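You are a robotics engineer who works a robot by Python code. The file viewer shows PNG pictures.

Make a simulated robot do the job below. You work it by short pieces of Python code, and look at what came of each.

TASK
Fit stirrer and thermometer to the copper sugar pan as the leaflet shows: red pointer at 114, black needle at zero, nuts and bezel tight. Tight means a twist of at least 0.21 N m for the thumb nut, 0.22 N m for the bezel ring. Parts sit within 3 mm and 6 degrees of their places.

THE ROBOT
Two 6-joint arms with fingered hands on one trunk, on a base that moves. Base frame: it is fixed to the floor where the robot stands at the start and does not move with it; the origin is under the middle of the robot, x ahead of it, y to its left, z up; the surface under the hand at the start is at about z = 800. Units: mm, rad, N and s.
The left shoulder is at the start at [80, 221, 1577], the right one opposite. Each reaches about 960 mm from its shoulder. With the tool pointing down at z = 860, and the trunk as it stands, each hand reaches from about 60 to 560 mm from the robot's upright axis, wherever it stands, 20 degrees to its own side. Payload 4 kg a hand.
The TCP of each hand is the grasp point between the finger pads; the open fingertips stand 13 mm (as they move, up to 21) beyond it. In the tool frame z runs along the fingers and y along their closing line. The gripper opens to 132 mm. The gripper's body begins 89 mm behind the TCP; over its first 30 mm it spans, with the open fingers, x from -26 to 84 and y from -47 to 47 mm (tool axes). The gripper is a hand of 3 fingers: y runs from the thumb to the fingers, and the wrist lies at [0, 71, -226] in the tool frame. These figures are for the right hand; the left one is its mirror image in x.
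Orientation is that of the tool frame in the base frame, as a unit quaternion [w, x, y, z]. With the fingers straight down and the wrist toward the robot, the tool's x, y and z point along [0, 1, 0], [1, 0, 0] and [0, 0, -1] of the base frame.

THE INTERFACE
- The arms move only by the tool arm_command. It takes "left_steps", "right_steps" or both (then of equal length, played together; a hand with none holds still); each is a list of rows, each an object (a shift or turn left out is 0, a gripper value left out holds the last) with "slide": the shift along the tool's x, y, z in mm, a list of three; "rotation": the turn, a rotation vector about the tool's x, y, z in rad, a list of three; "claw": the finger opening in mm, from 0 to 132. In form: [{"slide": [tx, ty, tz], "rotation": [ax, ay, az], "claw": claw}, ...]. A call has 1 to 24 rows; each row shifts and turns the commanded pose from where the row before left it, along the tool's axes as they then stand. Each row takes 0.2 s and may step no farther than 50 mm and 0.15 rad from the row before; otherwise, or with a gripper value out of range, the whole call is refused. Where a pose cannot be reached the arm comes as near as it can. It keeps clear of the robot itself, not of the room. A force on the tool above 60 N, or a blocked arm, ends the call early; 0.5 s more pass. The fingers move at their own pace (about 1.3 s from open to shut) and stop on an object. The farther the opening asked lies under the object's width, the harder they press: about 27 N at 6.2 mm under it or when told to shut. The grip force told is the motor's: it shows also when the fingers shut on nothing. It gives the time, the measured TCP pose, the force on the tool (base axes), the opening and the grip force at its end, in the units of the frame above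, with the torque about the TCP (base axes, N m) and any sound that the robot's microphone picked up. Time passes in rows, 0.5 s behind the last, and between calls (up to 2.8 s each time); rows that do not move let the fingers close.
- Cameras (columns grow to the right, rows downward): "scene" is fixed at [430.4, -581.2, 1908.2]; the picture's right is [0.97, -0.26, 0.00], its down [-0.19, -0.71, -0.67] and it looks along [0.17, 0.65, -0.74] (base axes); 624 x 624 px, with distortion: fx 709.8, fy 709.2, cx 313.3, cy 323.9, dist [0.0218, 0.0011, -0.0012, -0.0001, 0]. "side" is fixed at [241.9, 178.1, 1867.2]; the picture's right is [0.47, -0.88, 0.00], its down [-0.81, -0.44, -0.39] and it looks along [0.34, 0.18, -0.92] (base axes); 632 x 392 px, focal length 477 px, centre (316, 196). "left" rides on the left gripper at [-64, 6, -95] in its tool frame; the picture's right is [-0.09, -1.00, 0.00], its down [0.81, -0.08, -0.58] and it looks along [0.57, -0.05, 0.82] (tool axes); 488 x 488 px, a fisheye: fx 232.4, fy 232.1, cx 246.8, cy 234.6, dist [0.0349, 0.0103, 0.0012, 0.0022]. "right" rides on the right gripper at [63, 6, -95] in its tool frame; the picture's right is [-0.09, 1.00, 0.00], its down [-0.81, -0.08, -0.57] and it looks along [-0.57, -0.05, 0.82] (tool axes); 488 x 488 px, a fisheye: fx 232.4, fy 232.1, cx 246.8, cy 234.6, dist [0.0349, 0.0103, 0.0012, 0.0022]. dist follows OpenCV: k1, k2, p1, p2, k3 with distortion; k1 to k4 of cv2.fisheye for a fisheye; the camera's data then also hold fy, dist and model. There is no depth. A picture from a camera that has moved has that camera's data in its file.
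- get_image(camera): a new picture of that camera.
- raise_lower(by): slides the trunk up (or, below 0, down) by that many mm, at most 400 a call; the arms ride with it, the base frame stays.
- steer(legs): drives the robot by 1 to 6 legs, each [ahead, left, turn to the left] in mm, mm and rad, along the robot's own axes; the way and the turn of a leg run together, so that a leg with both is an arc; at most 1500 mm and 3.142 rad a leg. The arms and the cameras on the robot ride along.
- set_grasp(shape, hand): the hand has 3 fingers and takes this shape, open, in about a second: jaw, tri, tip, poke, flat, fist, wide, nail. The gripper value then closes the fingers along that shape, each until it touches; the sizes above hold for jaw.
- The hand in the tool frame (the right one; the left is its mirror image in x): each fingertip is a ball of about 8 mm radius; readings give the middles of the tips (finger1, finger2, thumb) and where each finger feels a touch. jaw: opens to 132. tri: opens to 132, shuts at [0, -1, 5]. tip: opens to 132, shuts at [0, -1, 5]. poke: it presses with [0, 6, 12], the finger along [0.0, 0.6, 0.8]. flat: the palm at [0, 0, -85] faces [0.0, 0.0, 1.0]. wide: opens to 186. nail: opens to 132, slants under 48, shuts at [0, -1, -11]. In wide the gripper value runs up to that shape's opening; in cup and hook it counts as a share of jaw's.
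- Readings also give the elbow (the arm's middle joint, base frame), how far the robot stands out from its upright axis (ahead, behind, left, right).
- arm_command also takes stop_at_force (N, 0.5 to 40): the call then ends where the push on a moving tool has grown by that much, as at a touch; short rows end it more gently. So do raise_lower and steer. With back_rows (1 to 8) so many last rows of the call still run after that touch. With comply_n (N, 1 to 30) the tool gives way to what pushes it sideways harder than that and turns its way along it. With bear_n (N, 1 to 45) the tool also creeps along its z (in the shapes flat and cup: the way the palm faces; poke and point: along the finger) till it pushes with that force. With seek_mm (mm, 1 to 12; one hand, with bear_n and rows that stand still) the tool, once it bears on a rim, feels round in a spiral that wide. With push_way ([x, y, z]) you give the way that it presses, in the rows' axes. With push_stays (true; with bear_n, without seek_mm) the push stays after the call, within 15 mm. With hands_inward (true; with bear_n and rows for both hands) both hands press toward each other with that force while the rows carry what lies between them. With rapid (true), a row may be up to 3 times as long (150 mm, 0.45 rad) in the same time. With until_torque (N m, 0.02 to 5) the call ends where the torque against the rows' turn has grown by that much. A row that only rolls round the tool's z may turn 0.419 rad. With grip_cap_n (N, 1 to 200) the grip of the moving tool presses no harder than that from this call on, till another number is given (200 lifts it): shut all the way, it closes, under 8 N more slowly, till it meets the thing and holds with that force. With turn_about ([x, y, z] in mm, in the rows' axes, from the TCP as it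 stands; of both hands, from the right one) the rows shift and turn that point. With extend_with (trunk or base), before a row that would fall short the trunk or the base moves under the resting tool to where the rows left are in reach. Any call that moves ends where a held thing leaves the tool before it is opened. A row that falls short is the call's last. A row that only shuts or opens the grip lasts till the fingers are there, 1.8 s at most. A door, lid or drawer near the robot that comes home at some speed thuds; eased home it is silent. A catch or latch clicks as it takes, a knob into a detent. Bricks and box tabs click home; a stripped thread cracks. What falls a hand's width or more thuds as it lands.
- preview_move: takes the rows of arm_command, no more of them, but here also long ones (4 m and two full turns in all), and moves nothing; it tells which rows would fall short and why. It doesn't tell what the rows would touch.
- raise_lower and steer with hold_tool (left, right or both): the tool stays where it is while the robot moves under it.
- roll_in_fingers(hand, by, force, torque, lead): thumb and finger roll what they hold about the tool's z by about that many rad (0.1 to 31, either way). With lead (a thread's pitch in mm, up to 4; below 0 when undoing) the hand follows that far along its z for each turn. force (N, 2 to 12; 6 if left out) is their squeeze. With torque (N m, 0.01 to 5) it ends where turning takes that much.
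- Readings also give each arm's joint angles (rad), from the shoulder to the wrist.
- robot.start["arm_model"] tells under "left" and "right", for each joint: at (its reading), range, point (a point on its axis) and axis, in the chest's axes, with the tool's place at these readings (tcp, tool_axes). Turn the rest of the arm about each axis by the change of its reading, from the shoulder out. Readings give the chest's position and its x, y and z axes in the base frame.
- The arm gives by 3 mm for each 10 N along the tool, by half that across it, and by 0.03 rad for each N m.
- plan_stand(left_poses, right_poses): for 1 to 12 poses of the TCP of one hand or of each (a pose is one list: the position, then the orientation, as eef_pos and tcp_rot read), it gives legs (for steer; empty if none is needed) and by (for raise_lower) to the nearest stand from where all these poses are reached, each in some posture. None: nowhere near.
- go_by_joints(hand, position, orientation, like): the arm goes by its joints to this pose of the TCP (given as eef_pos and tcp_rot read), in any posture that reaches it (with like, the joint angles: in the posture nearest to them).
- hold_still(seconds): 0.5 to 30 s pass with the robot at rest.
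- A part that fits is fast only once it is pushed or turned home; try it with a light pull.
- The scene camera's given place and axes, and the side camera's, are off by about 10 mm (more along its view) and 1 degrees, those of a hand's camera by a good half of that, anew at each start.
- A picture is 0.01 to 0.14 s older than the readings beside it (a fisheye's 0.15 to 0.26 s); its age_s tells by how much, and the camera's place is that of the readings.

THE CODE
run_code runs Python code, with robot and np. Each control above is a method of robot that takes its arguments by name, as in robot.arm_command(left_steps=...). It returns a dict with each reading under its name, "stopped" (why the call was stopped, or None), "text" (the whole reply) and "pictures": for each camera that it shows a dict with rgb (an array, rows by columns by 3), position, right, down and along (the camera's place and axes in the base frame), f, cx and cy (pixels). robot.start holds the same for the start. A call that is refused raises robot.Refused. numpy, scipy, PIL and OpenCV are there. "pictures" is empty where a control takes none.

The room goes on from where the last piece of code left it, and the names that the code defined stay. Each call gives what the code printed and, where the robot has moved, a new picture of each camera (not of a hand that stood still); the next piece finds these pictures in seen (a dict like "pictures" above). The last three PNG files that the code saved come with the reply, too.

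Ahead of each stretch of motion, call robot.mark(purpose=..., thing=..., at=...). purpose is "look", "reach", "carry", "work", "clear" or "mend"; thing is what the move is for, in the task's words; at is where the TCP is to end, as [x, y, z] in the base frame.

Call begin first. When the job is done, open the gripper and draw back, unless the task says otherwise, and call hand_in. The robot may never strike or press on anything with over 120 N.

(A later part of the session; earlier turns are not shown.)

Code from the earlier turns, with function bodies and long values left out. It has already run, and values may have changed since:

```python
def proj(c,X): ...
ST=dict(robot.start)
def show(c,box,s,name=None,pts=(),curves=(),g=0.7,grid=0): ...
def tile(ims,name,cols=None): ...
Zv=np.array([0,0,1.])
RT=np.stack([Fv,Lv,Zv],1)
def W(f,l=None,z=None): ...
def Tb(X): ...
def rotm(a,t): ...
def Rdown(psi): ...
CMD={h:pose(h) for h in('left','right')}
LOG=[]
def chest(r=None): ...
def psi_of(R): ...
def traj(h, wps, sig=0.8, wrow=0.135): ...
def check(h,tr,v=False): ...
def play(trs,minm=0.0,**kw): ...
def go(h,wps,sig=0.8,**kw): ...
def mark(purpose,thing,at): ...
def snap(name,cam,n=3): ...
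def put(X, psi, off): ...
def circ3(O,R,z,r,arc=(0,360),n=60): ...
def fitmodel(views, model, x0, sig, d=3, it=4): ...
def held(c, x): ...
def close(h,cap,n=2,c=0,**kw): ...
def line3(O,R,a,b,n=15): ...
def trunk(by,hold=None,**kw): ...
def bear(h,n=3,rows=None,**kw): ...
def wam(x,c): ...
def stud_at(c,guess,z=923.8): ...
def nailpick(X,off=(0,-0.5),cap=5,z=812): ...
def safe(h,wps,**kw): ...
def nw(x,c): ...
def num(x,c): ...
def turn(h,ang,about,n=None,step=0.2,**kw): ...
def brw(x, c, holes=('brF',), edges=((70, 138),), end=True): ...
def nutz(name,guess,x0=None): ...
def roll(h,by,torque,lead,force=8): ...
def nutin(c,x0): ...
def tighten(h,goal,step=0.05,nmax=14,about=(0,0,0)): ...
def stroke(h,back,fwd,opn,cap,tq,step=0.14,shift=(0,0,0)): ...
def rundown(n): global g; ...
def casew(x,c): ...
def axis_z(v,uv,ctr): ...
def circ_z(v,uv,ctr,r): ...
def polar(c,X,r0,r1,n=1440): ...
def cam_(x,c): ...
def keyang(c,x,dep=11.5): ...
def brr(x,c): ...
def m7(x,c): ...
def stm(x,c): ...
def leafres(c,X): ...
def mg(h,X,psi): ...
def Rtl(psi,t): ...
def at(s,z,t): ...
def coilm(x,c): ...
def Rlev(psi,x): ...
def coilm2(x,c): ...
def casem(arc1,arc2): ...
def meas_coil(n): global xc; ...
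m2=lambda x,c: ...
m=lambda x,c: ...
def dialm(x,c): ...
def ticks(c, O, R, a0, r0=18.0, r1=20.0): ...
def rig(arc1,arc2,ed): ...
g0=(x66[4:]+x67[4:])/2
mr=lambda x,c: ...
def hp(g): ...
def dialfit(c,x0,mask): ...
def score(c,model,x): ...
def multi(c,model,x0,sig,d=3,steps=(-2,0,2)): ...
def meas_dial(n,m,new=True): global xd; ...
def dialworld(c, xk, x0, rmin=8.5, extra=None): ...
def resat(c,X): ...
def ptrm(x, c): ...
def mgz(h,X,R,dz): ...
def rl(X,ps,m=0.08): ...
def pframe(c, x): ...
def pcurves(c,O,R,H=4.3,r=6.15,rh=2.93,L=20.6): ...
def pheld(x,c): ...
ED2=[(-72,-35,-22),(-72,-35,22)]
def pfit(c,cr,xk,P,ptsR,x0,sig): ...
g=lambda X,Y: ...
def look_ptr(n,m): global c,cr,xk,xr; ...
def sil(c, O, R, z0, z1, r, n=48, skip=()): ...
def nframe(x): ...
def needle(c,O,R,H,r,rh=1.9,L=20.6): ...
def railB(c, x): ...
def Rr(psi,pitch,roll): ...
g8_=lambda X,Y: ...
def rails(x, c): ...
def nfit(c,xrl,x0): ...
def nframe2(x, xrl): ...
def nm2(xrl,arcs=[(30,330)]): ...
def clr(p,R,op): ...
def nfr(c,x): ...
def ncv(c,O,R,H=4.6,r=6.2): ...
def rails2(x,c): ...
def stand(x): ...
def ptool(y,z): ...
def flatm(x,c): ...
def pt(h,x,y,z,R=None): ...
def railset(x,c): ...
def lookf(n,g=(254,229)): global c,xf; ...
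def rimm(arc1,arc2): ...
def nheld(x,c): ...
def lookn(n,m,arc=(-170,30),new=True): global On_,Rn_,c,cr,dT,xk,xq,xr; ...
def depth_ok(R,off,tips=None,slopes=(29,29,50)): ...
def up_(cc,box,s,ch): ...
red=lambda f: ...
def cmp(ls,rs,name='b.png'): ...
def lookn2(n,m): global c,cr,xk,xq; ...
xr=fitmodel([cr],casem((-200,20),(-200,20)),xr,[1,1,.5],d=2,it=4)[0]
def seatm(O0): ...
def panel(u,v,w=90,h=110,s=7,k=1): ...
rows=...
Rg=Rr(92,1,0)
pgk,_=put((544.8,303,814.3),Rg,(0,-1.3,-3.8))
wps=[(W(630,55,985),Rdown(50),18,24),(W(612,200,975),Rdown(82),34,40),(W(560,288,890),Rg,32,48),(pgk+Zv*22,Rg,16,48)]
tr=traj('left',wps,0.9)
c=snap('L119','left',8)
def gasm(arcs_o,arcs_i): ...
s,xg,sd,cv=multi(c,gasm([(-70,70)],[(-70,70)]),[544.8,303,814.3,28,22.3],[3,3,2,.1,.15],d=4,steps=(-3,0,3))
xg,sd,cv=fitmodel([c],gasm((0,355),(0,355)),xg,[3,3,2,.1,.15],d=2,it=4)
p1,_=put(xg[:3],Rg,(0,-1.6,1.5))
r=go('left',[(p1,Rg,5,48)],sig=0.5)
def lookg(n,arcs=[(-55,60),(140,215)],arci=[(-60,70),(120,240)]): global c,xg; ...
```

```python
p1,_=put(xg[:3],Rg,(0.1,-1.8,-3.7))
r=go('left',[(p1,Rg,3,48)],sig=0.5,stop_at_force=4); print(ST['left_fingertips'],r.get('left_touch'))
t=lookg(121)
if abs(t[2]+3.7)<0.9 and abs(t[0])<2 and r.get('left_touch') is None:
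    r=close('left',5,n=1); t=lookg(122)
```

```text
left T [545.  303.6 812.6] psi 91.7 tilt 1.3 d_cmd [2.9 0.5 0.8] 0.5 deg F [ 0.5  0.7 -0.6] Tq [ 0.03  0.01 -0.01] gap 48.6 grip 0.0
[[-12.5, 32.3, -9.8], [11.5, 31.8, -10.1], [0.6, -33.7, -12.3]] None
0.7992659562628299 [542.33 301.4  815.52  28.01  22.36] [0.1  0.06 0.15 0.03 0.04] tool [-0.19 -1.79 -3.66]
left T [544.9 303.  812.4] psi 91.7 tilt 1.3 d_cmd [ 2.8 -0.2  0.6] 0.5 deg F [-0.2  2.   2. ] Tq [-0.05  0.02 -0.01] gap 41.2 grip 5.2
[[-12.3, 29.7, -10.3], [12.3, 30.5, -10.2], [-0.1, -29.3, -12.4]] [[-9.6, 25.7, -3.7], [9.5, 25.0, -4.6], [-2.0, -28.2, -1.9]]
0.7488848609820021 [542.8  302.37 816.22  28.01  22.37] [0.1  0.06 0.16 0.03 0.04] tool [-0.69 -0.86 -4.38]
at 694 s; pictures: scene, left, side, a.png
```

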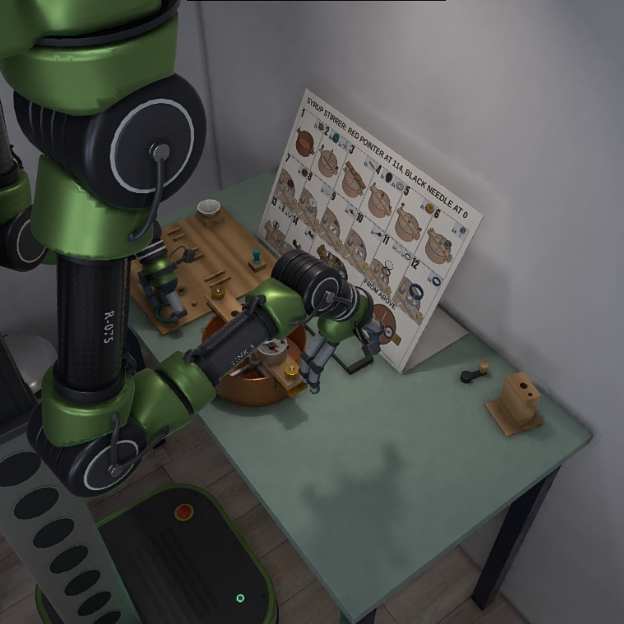

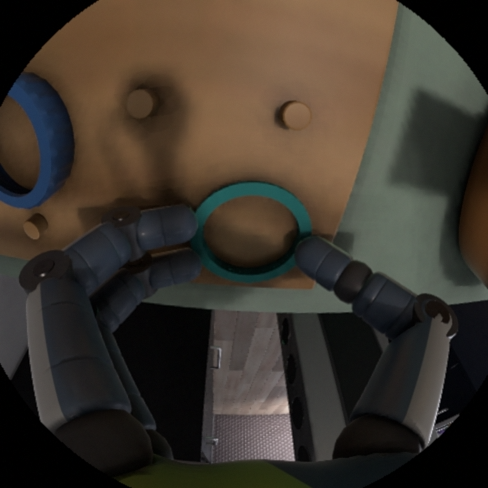

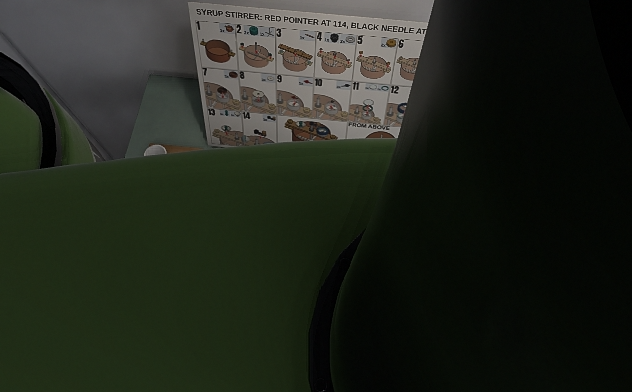

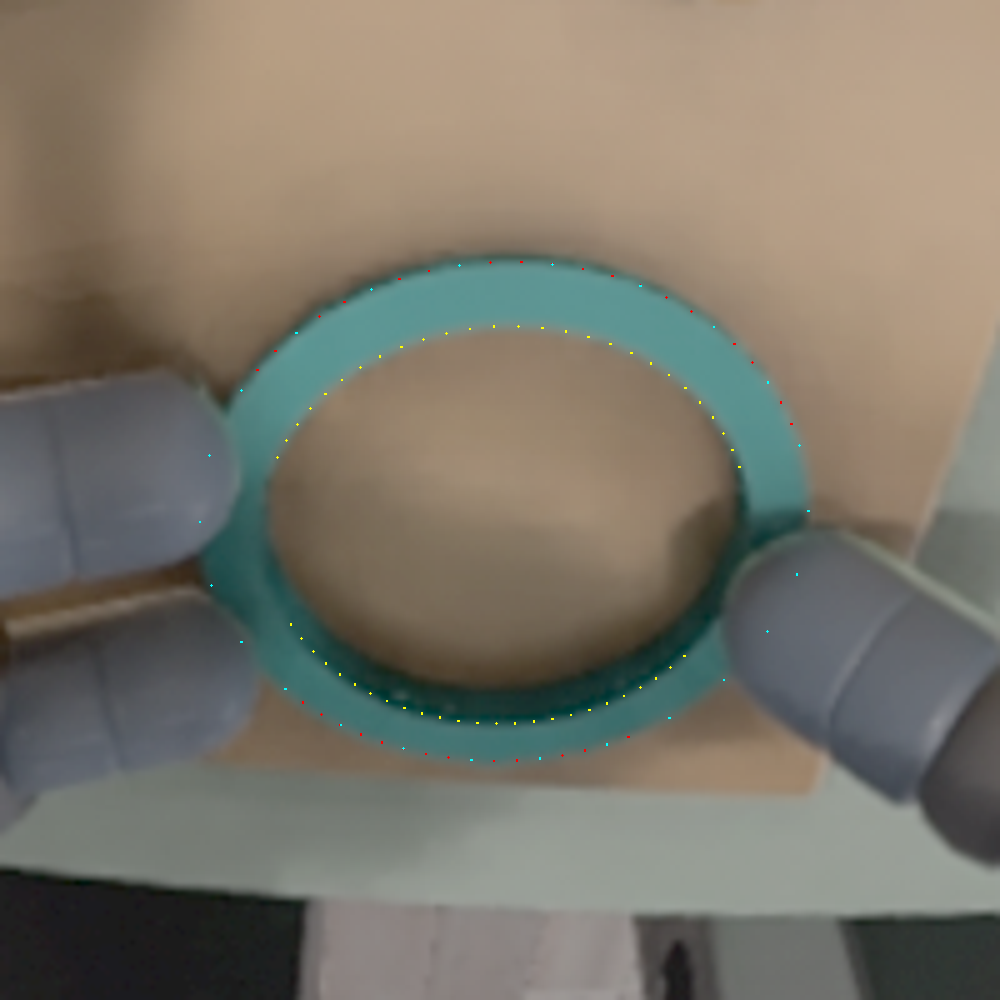

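```python
mark('carry','teal gasket ring',W(617,14.5,936))
p,R=CMD['left']
r=go('left',[(p+Zv*6,R,3,0),(p+Zv*24,R,8,0)],sig=0.5); print(ST['left_fingertips'],r.get('left_touch'))
def gheld(x,c):
    O,R=held(c,x); return [circ3(O,R,0,28.0,[(-38,38),(130,250)],n=72),circ3(O,R,0,22.37,[(-55,255)],n=72)]
c=snap('L123','left',8); xh,sd,cv=fitmodel([c],gheld,[-.5,-1,-4.2,-1,0],[1.5,1.5,1.5,4,4],d=3,it=5); print(xh,sd)
O,R=held(c,xh)
show(c,(170,160,330,300),6,'a.png',g=0.5,curves=cv[0]+[proj(c,circ3(O,R,5,22.37,[(-60,60)],n=48)[0]),proj(c,circ3(O,R,2,28,[(140,230)],n=48)[0])])
```

```text
left T [545.  302.8 835.6] psi 91.7 tilt 1.3 d_cmd [ 2.9 -0.3 -0.2] 0.5 deg F [-0.1  0.   0.5] Tq [-0.   -0.01 -0.01] gap 40.8 grip 4.9
[[-12.0, 28.7, -10.3], [12.3, 29.2, -10.7], [-0.1, -29.3, -12.4]] [[-9.3, 24.9, -4.0], [9.0, 24.9, -4.0], [-3.6, -28.5, -2.1]]
[-0.87 -1.95 -4.86 -2.26  0.69] [0.13 0.06 0.23 0.33 0.31]
at 696 s; pictures: scene, left, side, a.png
```

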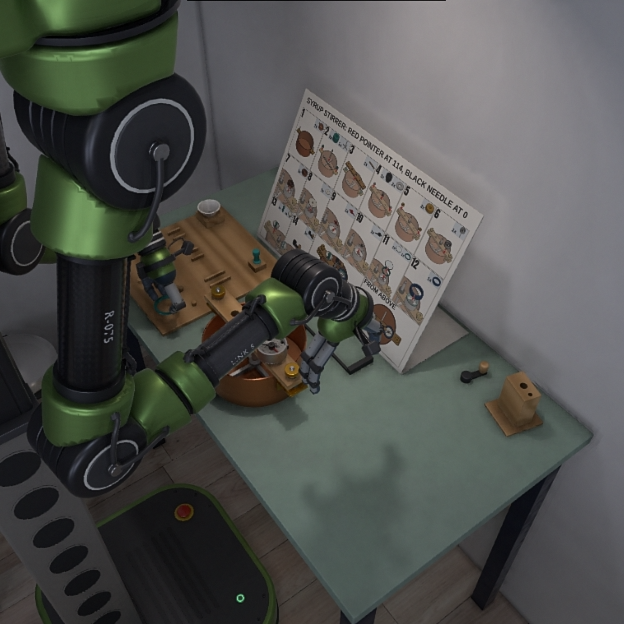

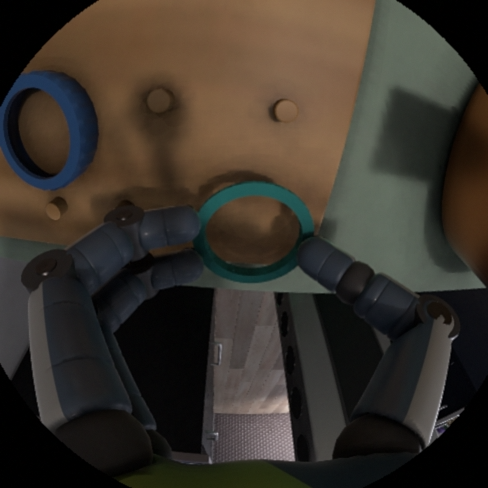

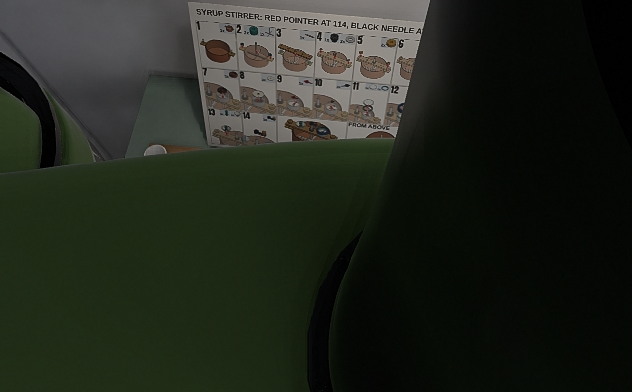

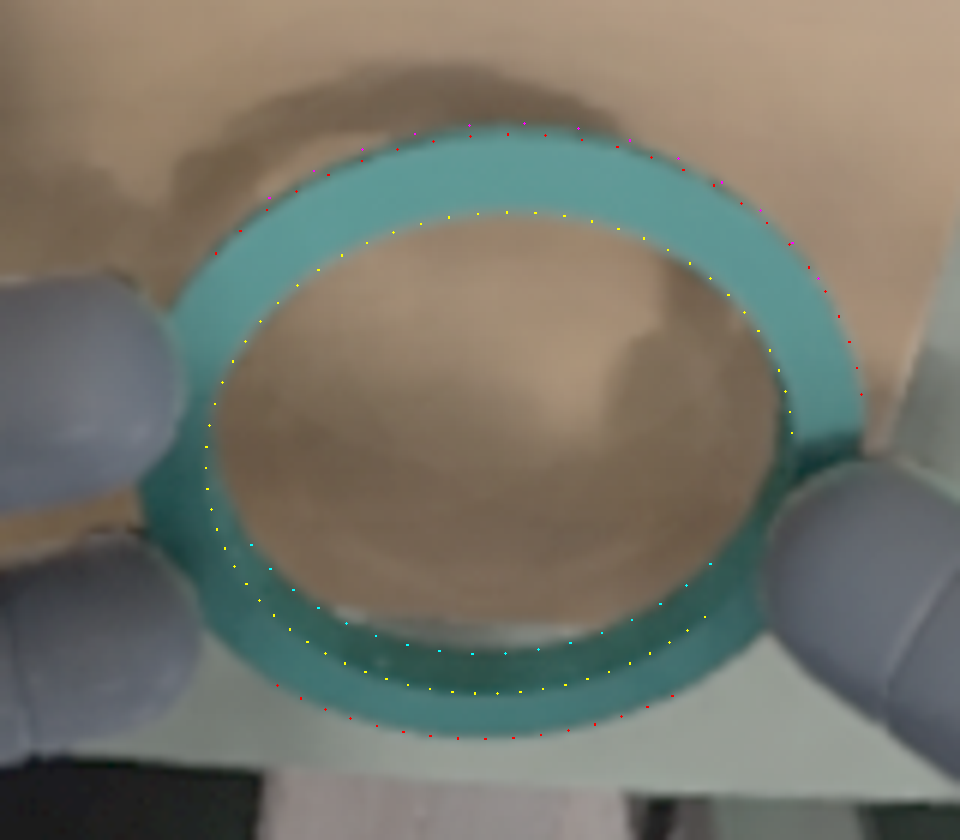

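```python
Rg=Rr(48,-xh[3],-xh[4]); ph,_=put((617,14.7,945.5),Rg,xh[:3])
wps=[(W(562,285,895),Rdown(90),22,0),(W(600,200,972),Rdown(76),32,0),(W(620,85,988),Rdown(60),30,0),(ph+W(0,4,32),Rg,22,0),(ph+Zv*10,Rg,12,0),(ph,Rg,6,0)]
tr=traj('left',wps,0.9); print(len(tr),check('left',tr))
for p,R,_ in tr[-12:]: print(Tb(p).round(0),round(psi_of(R)))
mark('carry','teal gasket ring',ph)
r=play({'left':tr}); print(ST['left_fingertips'],r.get('left_touch'))
c=snap('L124','left',8); cr=snap('R59','right',8)
xh,sd,cv=fitmodel([c],gheld,xh,[1.5,1.5,1.5,4,4],d=3,it=5); print(xh,sd)
show(c,(165,120,345,300),5.5,'a.png',g=0.5,curves=cv[0]+[proj(c,a) for a,b in rimm((0,355),(0,355))([617,14.7,933],c)])
show(cr,(254,263,334,343),11,'b.png',g=0.6)
```

```text
20 0.2312456441866535
[604. 174. 974.] 72
[610. 145. 980.] 68
[614. 116. 983.] 64
[618.  89. 985.] 60
[619.  65. 983.] 56
[618.  44. 978.] 52
[618.  28. 971.] 49
[618.  20. 961.] 48
[618.  17. 952.] 48
[618.  17. 945.] 48
[618.  17. 942.] 48
[618.  17. 941.] 48
left T [620.2  16.1 941.4] psi 47.6 tilt 2.6 d_cmd [ 2.6 -0.4  0.8] 0.5 deg F [-0.  -1.1  0.9] Tq [-0.02  0.01  0.  ] gap 40.6 grip 4.6
[[-12.0, 28.7, -10.3], [12.3, 29.2, -10.7], [-0.1, -29.3, -12.4]] [[-9.0, 25.0, -4.1], [9.5, 25.2, -3.9], [-3.6, -29.1, -2.1]]
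[-0.96 -1.86 -5.09 -2.33  0.94] [0.14 0.06 0.25 0.36 0.35]
at 700 s; pictures: scene, left, side, a.png, b.png
```

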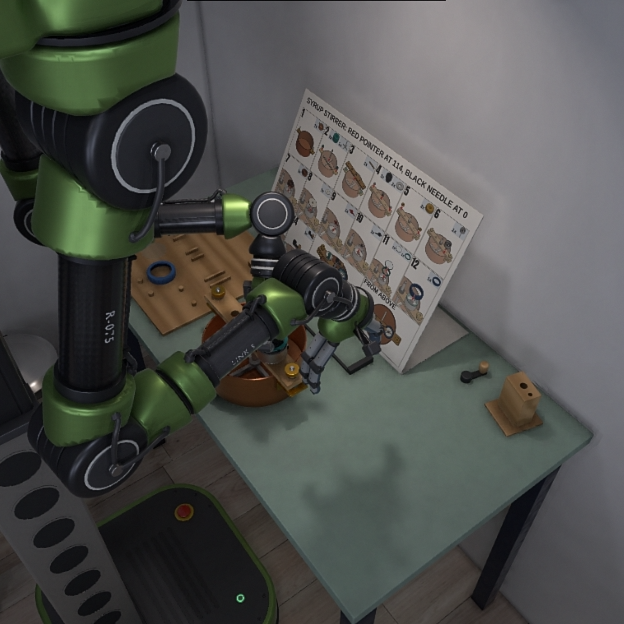

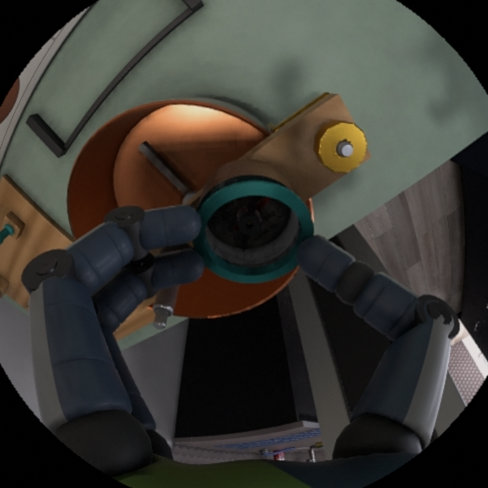

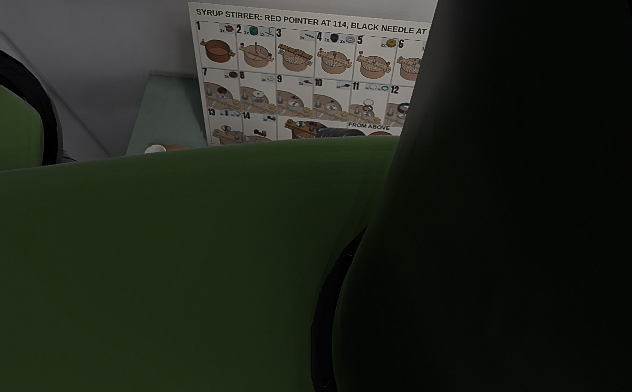

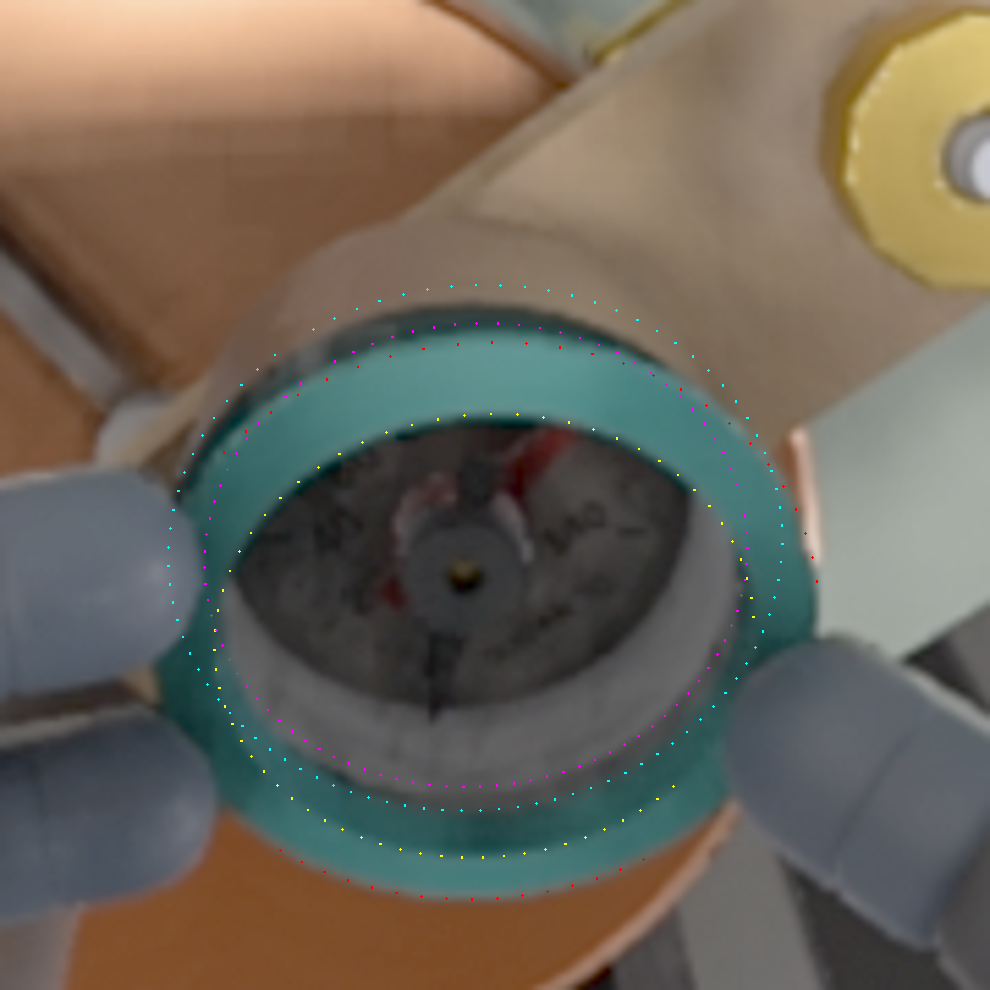

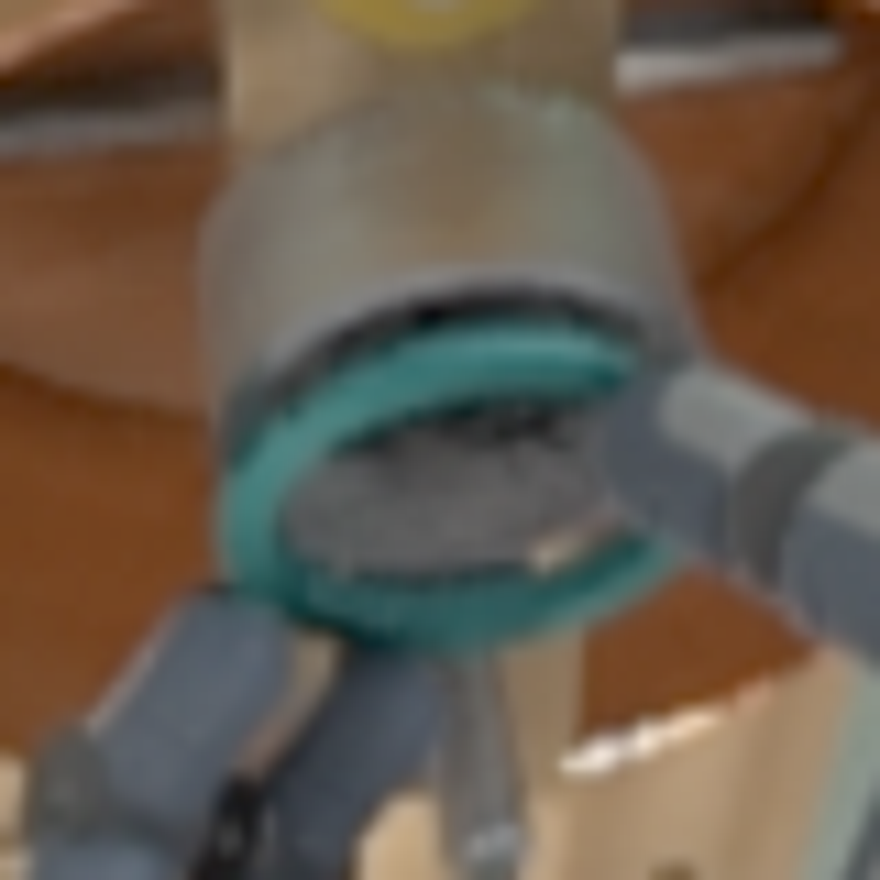

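```python
def rig2(ao,ai,ed=ED2,hole=True):
    def m(x,c):
        B=RT@rotm(Zv,np.radians(90+x[3])); O=W(x[:3])
        out=[circ3(O,RT,0,28.1,ao,n=72),circ3(O+B@np.array([x[4],x[5],0]),B,x[6],3.0,n=20)]
        if ai: out.append(circ3(O,RT,0,24.8,ai,n=72))
        if hole: out.append(circ3(O+W(-.17,.24,0),RT,-3.1,1.75,n=14))
        return out+[line3(O+B[:,1]*x[7],B,(a,s,-27),(b,s,-27),10) for a,b,s in ed]
    return m
print(g0,ED2)
s,xk,sd,cvk=multi(c,rig2((-70,10),(105,185)),[616,15.5,934,.7,*g0],[2,2,2,.4,.5,.5,.15,.5],d=3); print(s,xk,sd)
Og,Rg_=held(c,xh); d=Tb(Og)-xk[:3]; print('gasket top - rim',d, 'up',Tb(-Rg_[:,2]))
xr=fitmodel([cr],casem((-150,-20),(-150,-20)),xr,[1,1,.1],d=2,it=4)[0]
xgr,sd,cvr=fitmodel([cr],lambda x,c:[circ3(W(x[:3]),RT,0,28,[(-120,20),(95,140)],n=48),circ3(W(x[:3]),RT,0,22.37,[(-120,0)],n=48),circ3(W(x[:3]),RT,-5.6,22.37,[(50,130)],n=48)],xr+d,[2,2,.3],d=2,it=5); print('right view',xr,xgr-xr,sd)
tile([show(c,(165,100,365,300),4.8,g=0.5,curves=cvk[0]),show(cr,(254,263,334,343),11,g=0.6,curves=cvr[0]+[proj(cr,a) for a,b in casem((-150,-20),(-150,-20))(xr,cr)])],'a.png')
```

```text
[-61.55  -0.63  -8.1   -0.48] [(-72, -35, -22), (-72, -35, 22)]
0.7541567585086127 [616.12  16.66 931.97   1.06 -62.28  -1.03  -8.09  -0.75] [0.11 0.1  0.2  0.23 0.16 0.26 0.15 0.24]
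gasket top - rim [ 1.01 -1.95 13.75] up [ 0. -0.  1.]
right view [616.64  17.9  932.21] [ 1.06 -3.23 13.68] [0.21 0.44 0.29]
at 700 s; pictures: a.png
```

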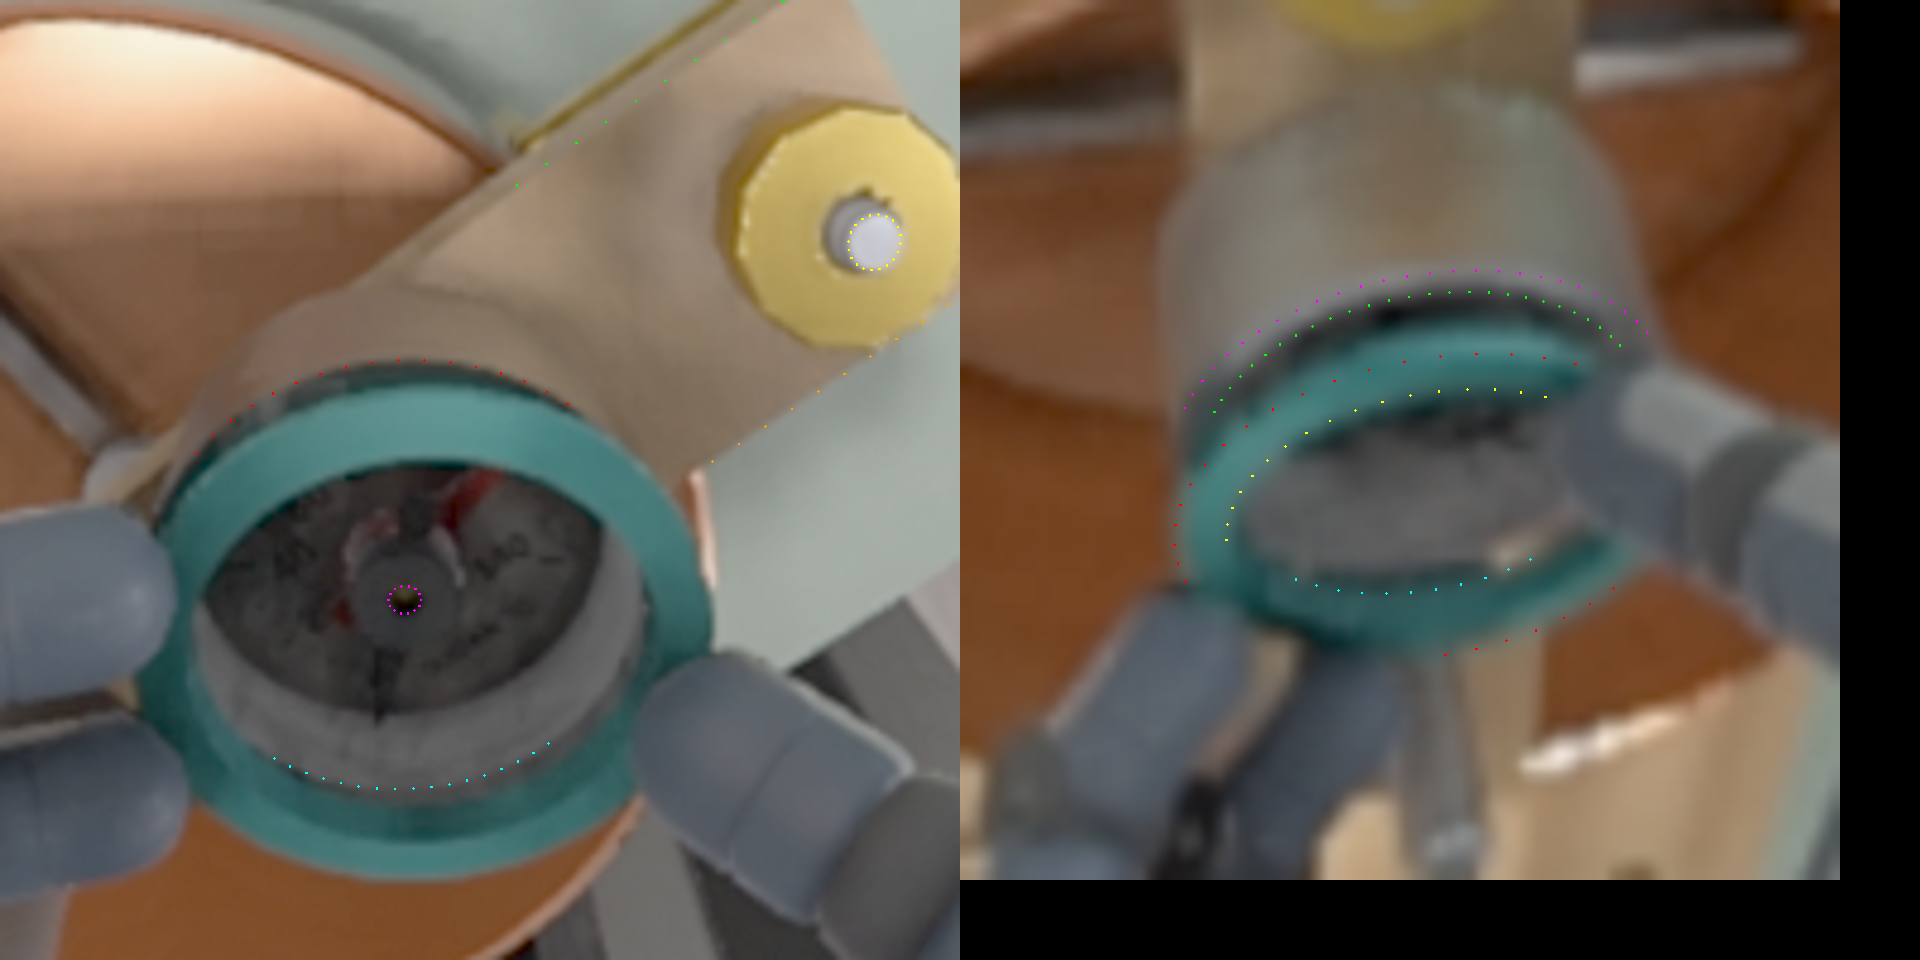

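```python
r=go('left',[(CMD['left'][0]+W(-1.0,2.0,-6.7),Rg,2.5,0)],sig=0.5,stop_at_force=3); print(ST['left_fingertips'],r.get('left_touch'))
def lookgk(n,m,ai=None):
    global c,cr,xh,xk,d,xr
    c=snap('L%d'%n,'left',8); cr=snap('R%d'%m,'right',8)
    xh,sd,cv=fitmodel([c],gheld,xh,[.3,.3,.3,1,1],d=2,it=4)
    def m_(x,c):
        B=RT@rotm(Zv,np.radians(90+x[3])); O=W(x[:3])
        out=[circ3(O+B@np.array([x[4],x[5],0]),B,x[6],3.0,n=20),circ3(O+W(-.17,.24,0),RT,-3.1,1.75,n=14),circ3(O,RT,-27,28.1,(-60,-10),n=72)]
        return out+[line3(O+B[:,1]*x[7],B,(a,s,-27),(b,s,-27),10) for a,b,s in ED2]
    s,xk,sd,cvk=multi(c,m_,xk,[2,2,2,.3,.15,.15,.1,.15],d=3,steps=(-1,0,1)); Og,Rg_=held(c,xh); d=Tb(Og)-xk[:3]
    print('held',xh.round(2),'case',xk.round(2),sd[:3].round(2)); print('gasket top - rim',d.round(2),'up',Tb(-Rg_[:,2]).round(3))
    Or=W(xr+d); cvr=[proj(cr,circ3(Or,RT,z,r_,a,n=48)[0]) for z,r_,a in[(0,28,(0,355)),(0,22.37,(0,355))]]+[proj(cr,circ3(W(xr),RT,0,28.3,(-170,-10),n=48)[0])]
    tile([show(c,(165,100,365,300),4.8,g=0.5,curves=cvk[0]+cv[0]),show(cr,(264,273,324,333),16,g=0.6,curves=cvr)],'a.png')
lookgk(125,60)
```

```text
left T [617.5  16.8 933.6] psi 47.5 tilt 2.6 d_cmd [ 0.9 -1.7 -0.3] 0.6 deg F [ 0.3  0.6 -0.2] Tq [0.04 0.   0.  ] gap 40.6 grip 4.9
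[[-12.0, 28.7, -10.3], [12.3, 29.2, -10.7], [-0.1, -29.3, -12.4]] [[-9.0, 24.7, -3.6], [9.0, 25.4, -3.8], [-4.5, -29.4, -1.8]]
held [-0.98 -1.95 -5.1  -2.25  0.8 ] case [615.82  16.67 931.69   1.07 -62.35  -1.03  -8.07  -0.76] [0.14 0.09 0.25]
gasket top - rim [ 0.27 -0.03  7.36] up [ 0. -0.  1.]
at 701 s; pictures: scene, left, side, a.png
```

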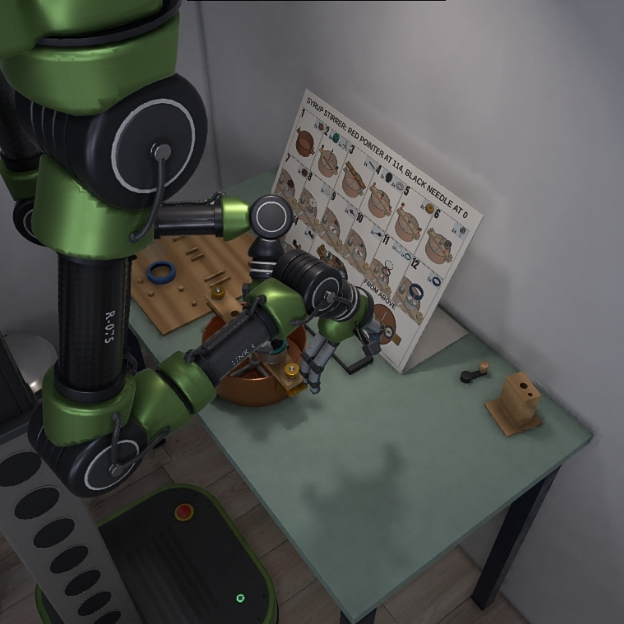

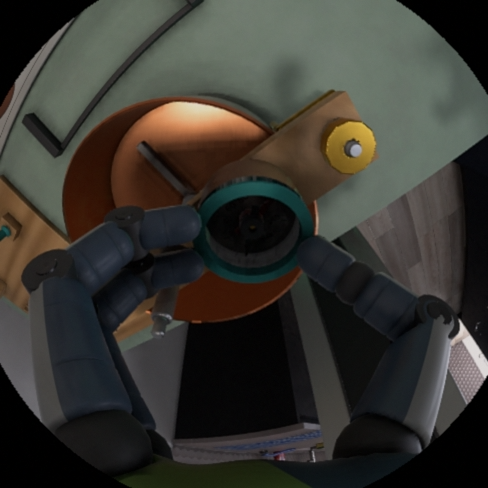

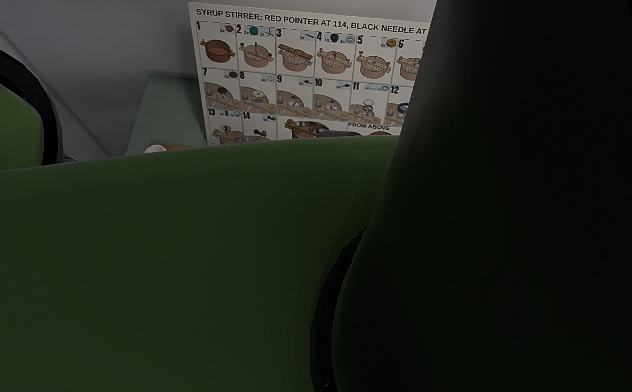

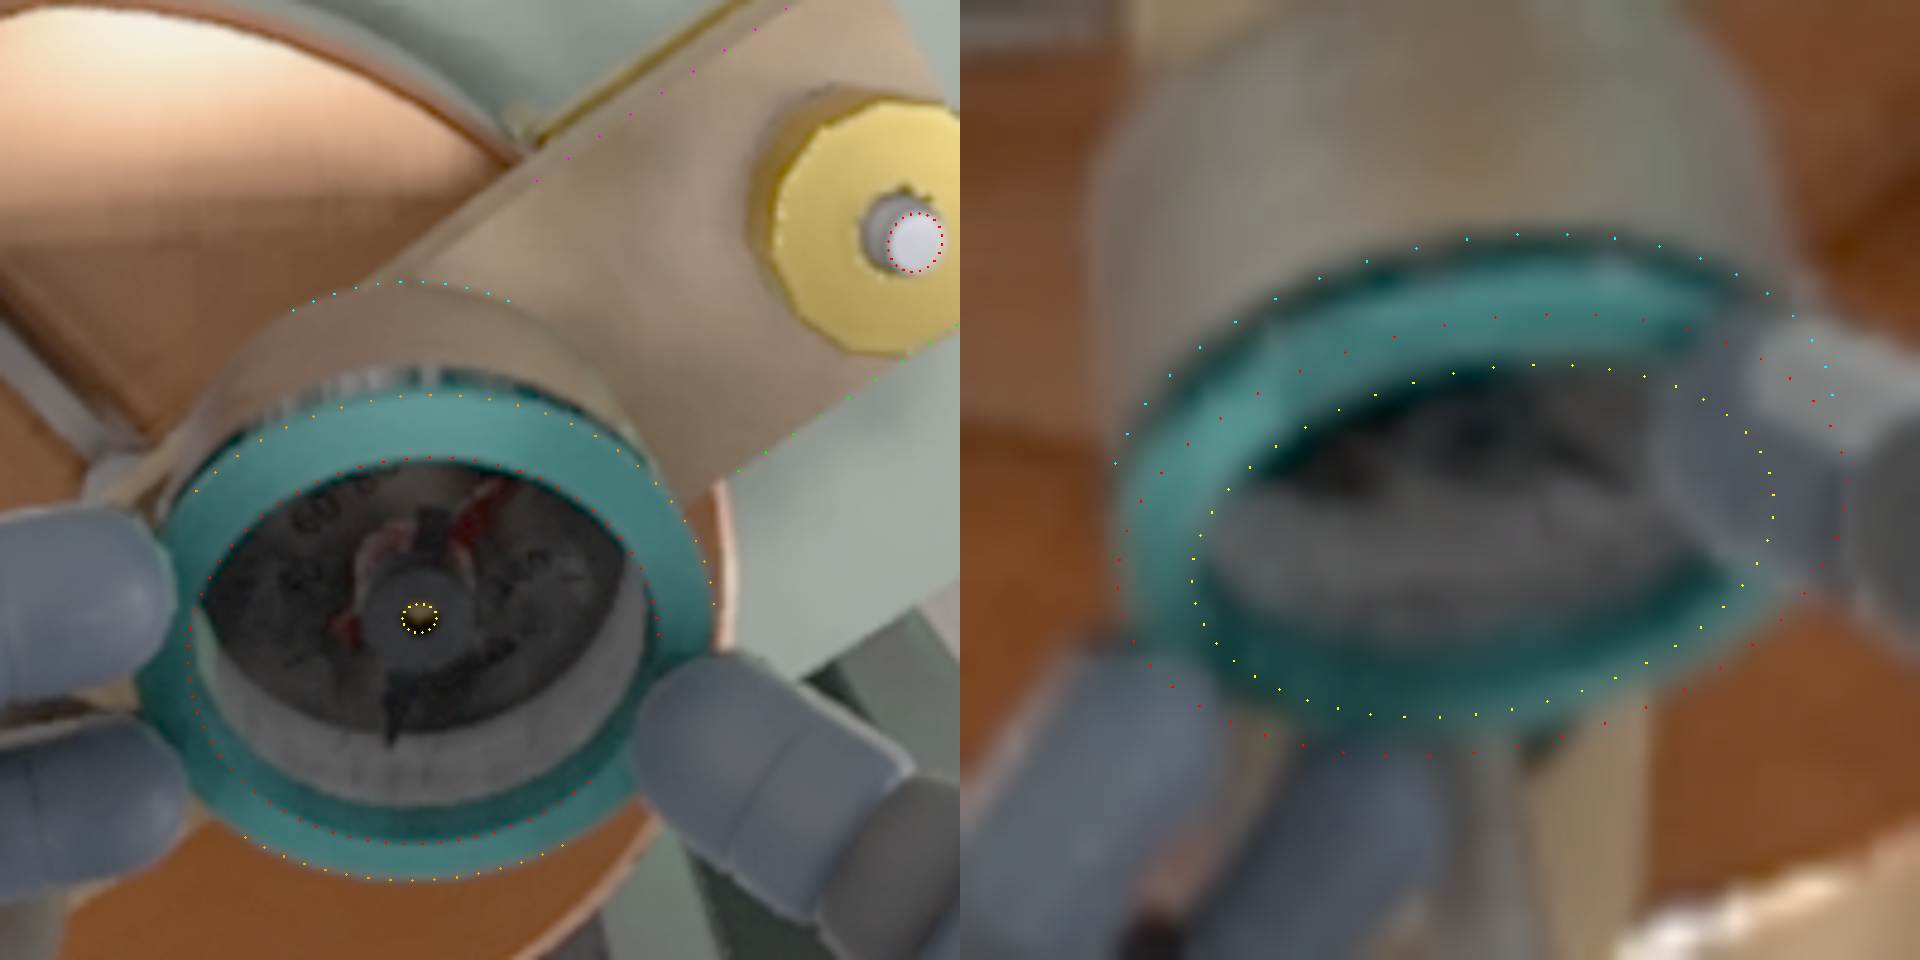

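```python
r=go('left',[(CMD['left'][0]+W(-0.25,0.1,-4.8),Rg,0.9,0)],sig=0.3,stop_at_force=2.5); print(ST['left_fingertips'],r.get('left_touch'))
lookgk(126,61)
```

```text
STOPPED: stopped in row 4 (left hand): the force on the tool changed by as much as was asked; the commanded pose now lies on the row's line, as far along as the tool got
left T [617.6  18.2 933.1] psi 47.6 tilt 2.6 d_cmd [0. 0. 0.] 0.0 deg F [ 0.7 -0.1  1.7] Tq [0.01 0.05 0.01] gap 40.6 grip 5.3
[[-12.0, 29.3, -10.5], [12.3, 28.2, -11.5], [-0.1, -29.3, -12.4]] [[-7.7, 25.6, -3.2], [8.9, 23.8, -3.9], [-3.0, -29.2, -1.8]]
held [-1.01 -2.05 -5.17 -2.38  1.86] case [617.51  16.17 932.61   0.81 -62.38  -1.    -8.06  -0.76] [0.15 0.09 0.26]
gasket top - rim [-0.48  0.03  5.76] up [ 0.01 -0.01  1.  ]
at 702 s; pictures: scene, side, a.png
```

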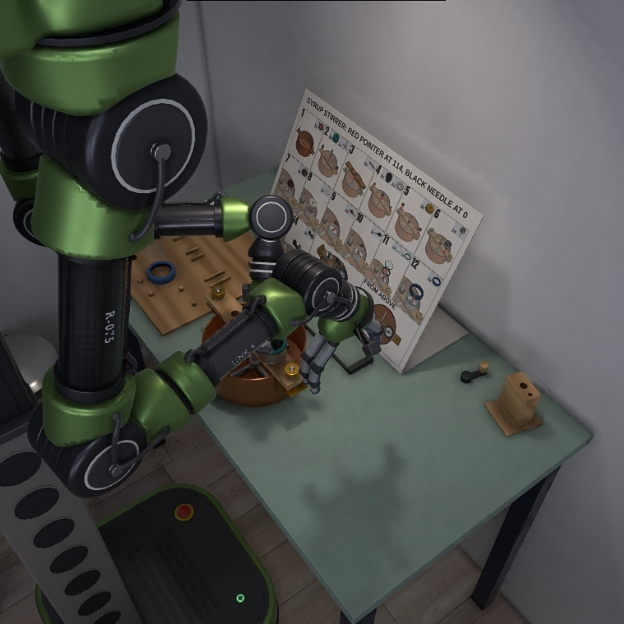

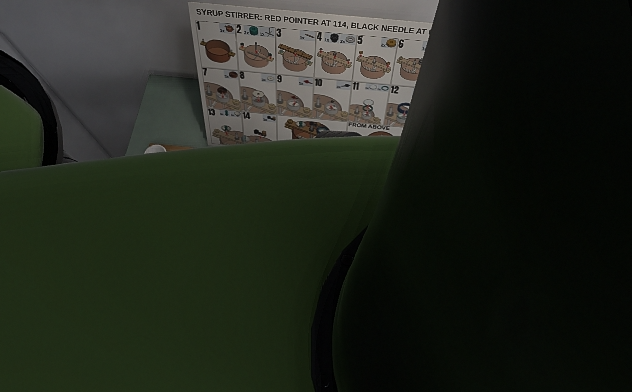

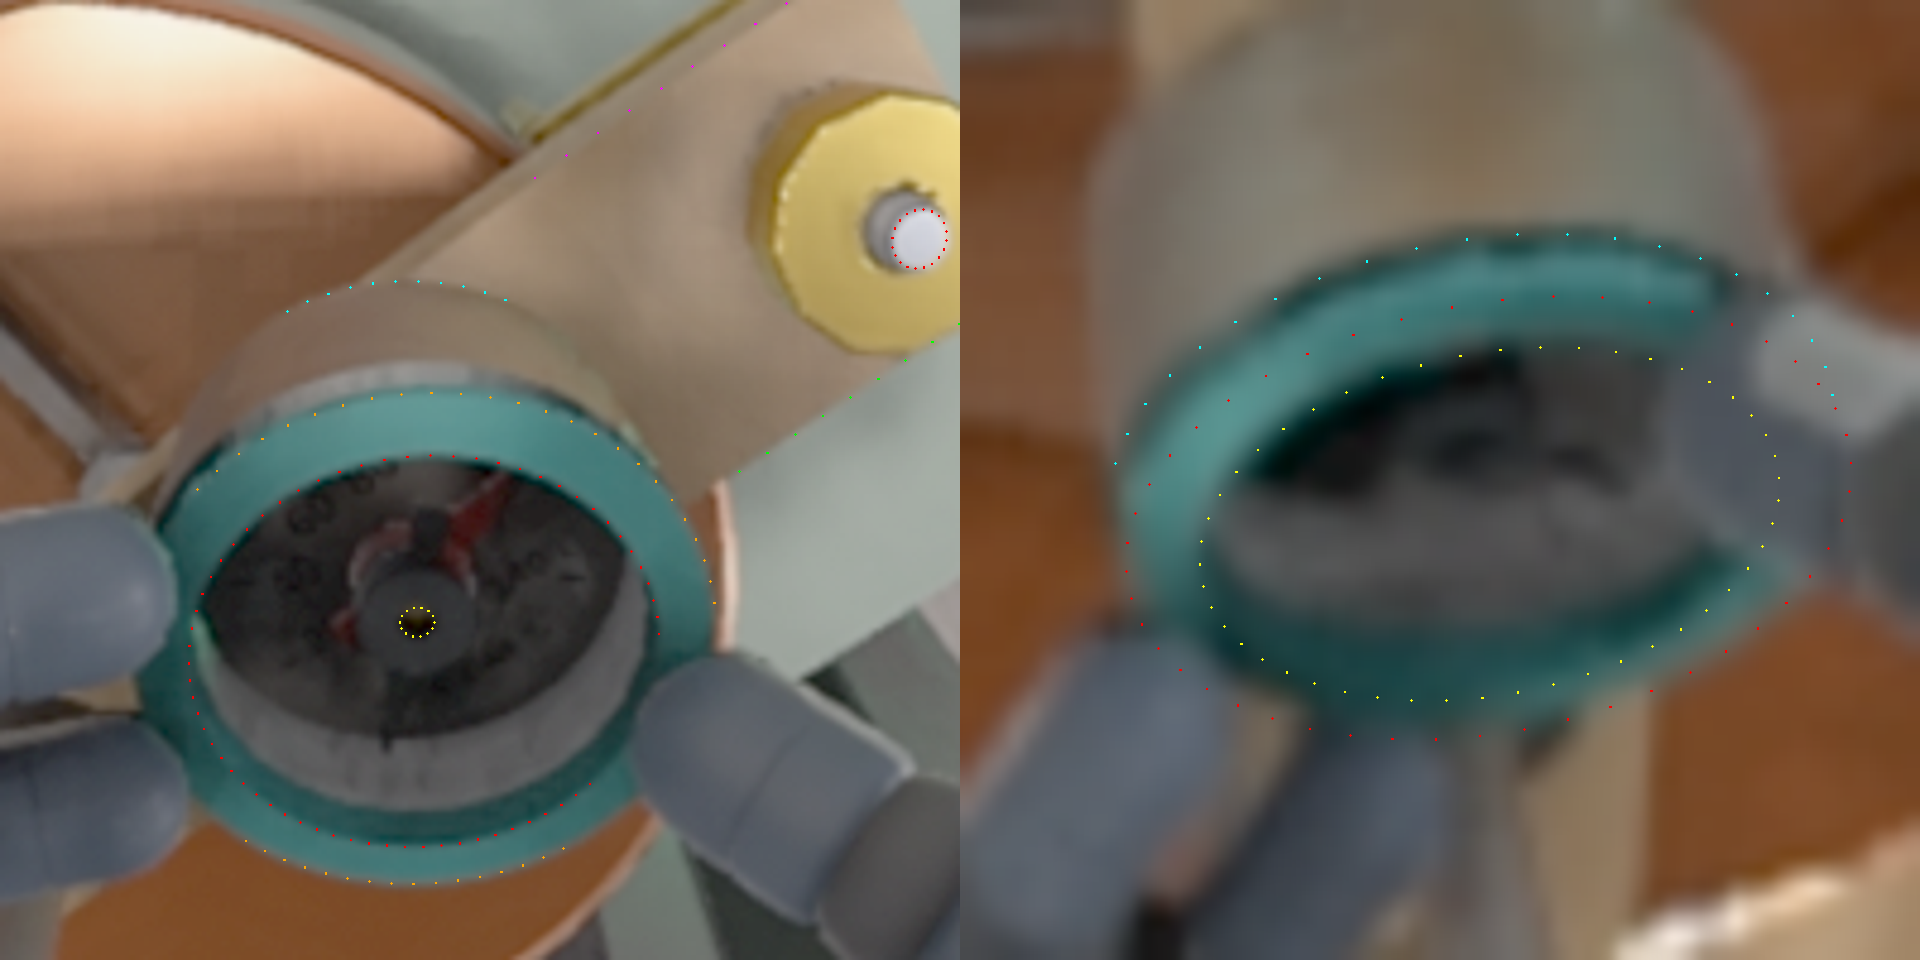

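```python
p=CMD['left'][0]; R=CMD['left'][1]
r=go('left',[(p+W(0.85,-0.2,0),R,0.4,0),(p+W(0.85,-0.2,-3.0),R,0.8,0)],sig=0.3,stop_at_force=3); print(ST['left_fingertips'],r.get('left_touch'))
lookgk(127,62)
```

```text
left T [617.8  17.  930.8] psi 47.5 tilt 2.5 d_cmd [-0.7 -1.   0.7] 0.2 deg F [0.4 0.1 0.4] Tq [0.01 0.01 0.03] gap 40.6 grip 4.7
[[-12.0, 29.3, -10.5], [12.3, 28.2, -11.5], [-0.1, -29.3, -12.4]] [[-8.7, 25.2, -4.4], [8.9, 24.7, -3.9], [-3.3, -29.4, -2.3]]
held [-1.05 -2.02 -5.21 -2.52  1.03] case [617.81  16.09 932.53   0.66 -62.41  -0.98  -8.04  -0.78] [0.14 0.09 0.24]
gasket top - rim [ 0.12 -0.09  2.87] up [ 0. -0.  1.]
at 704 s; pictures: scene, side, a.png
```

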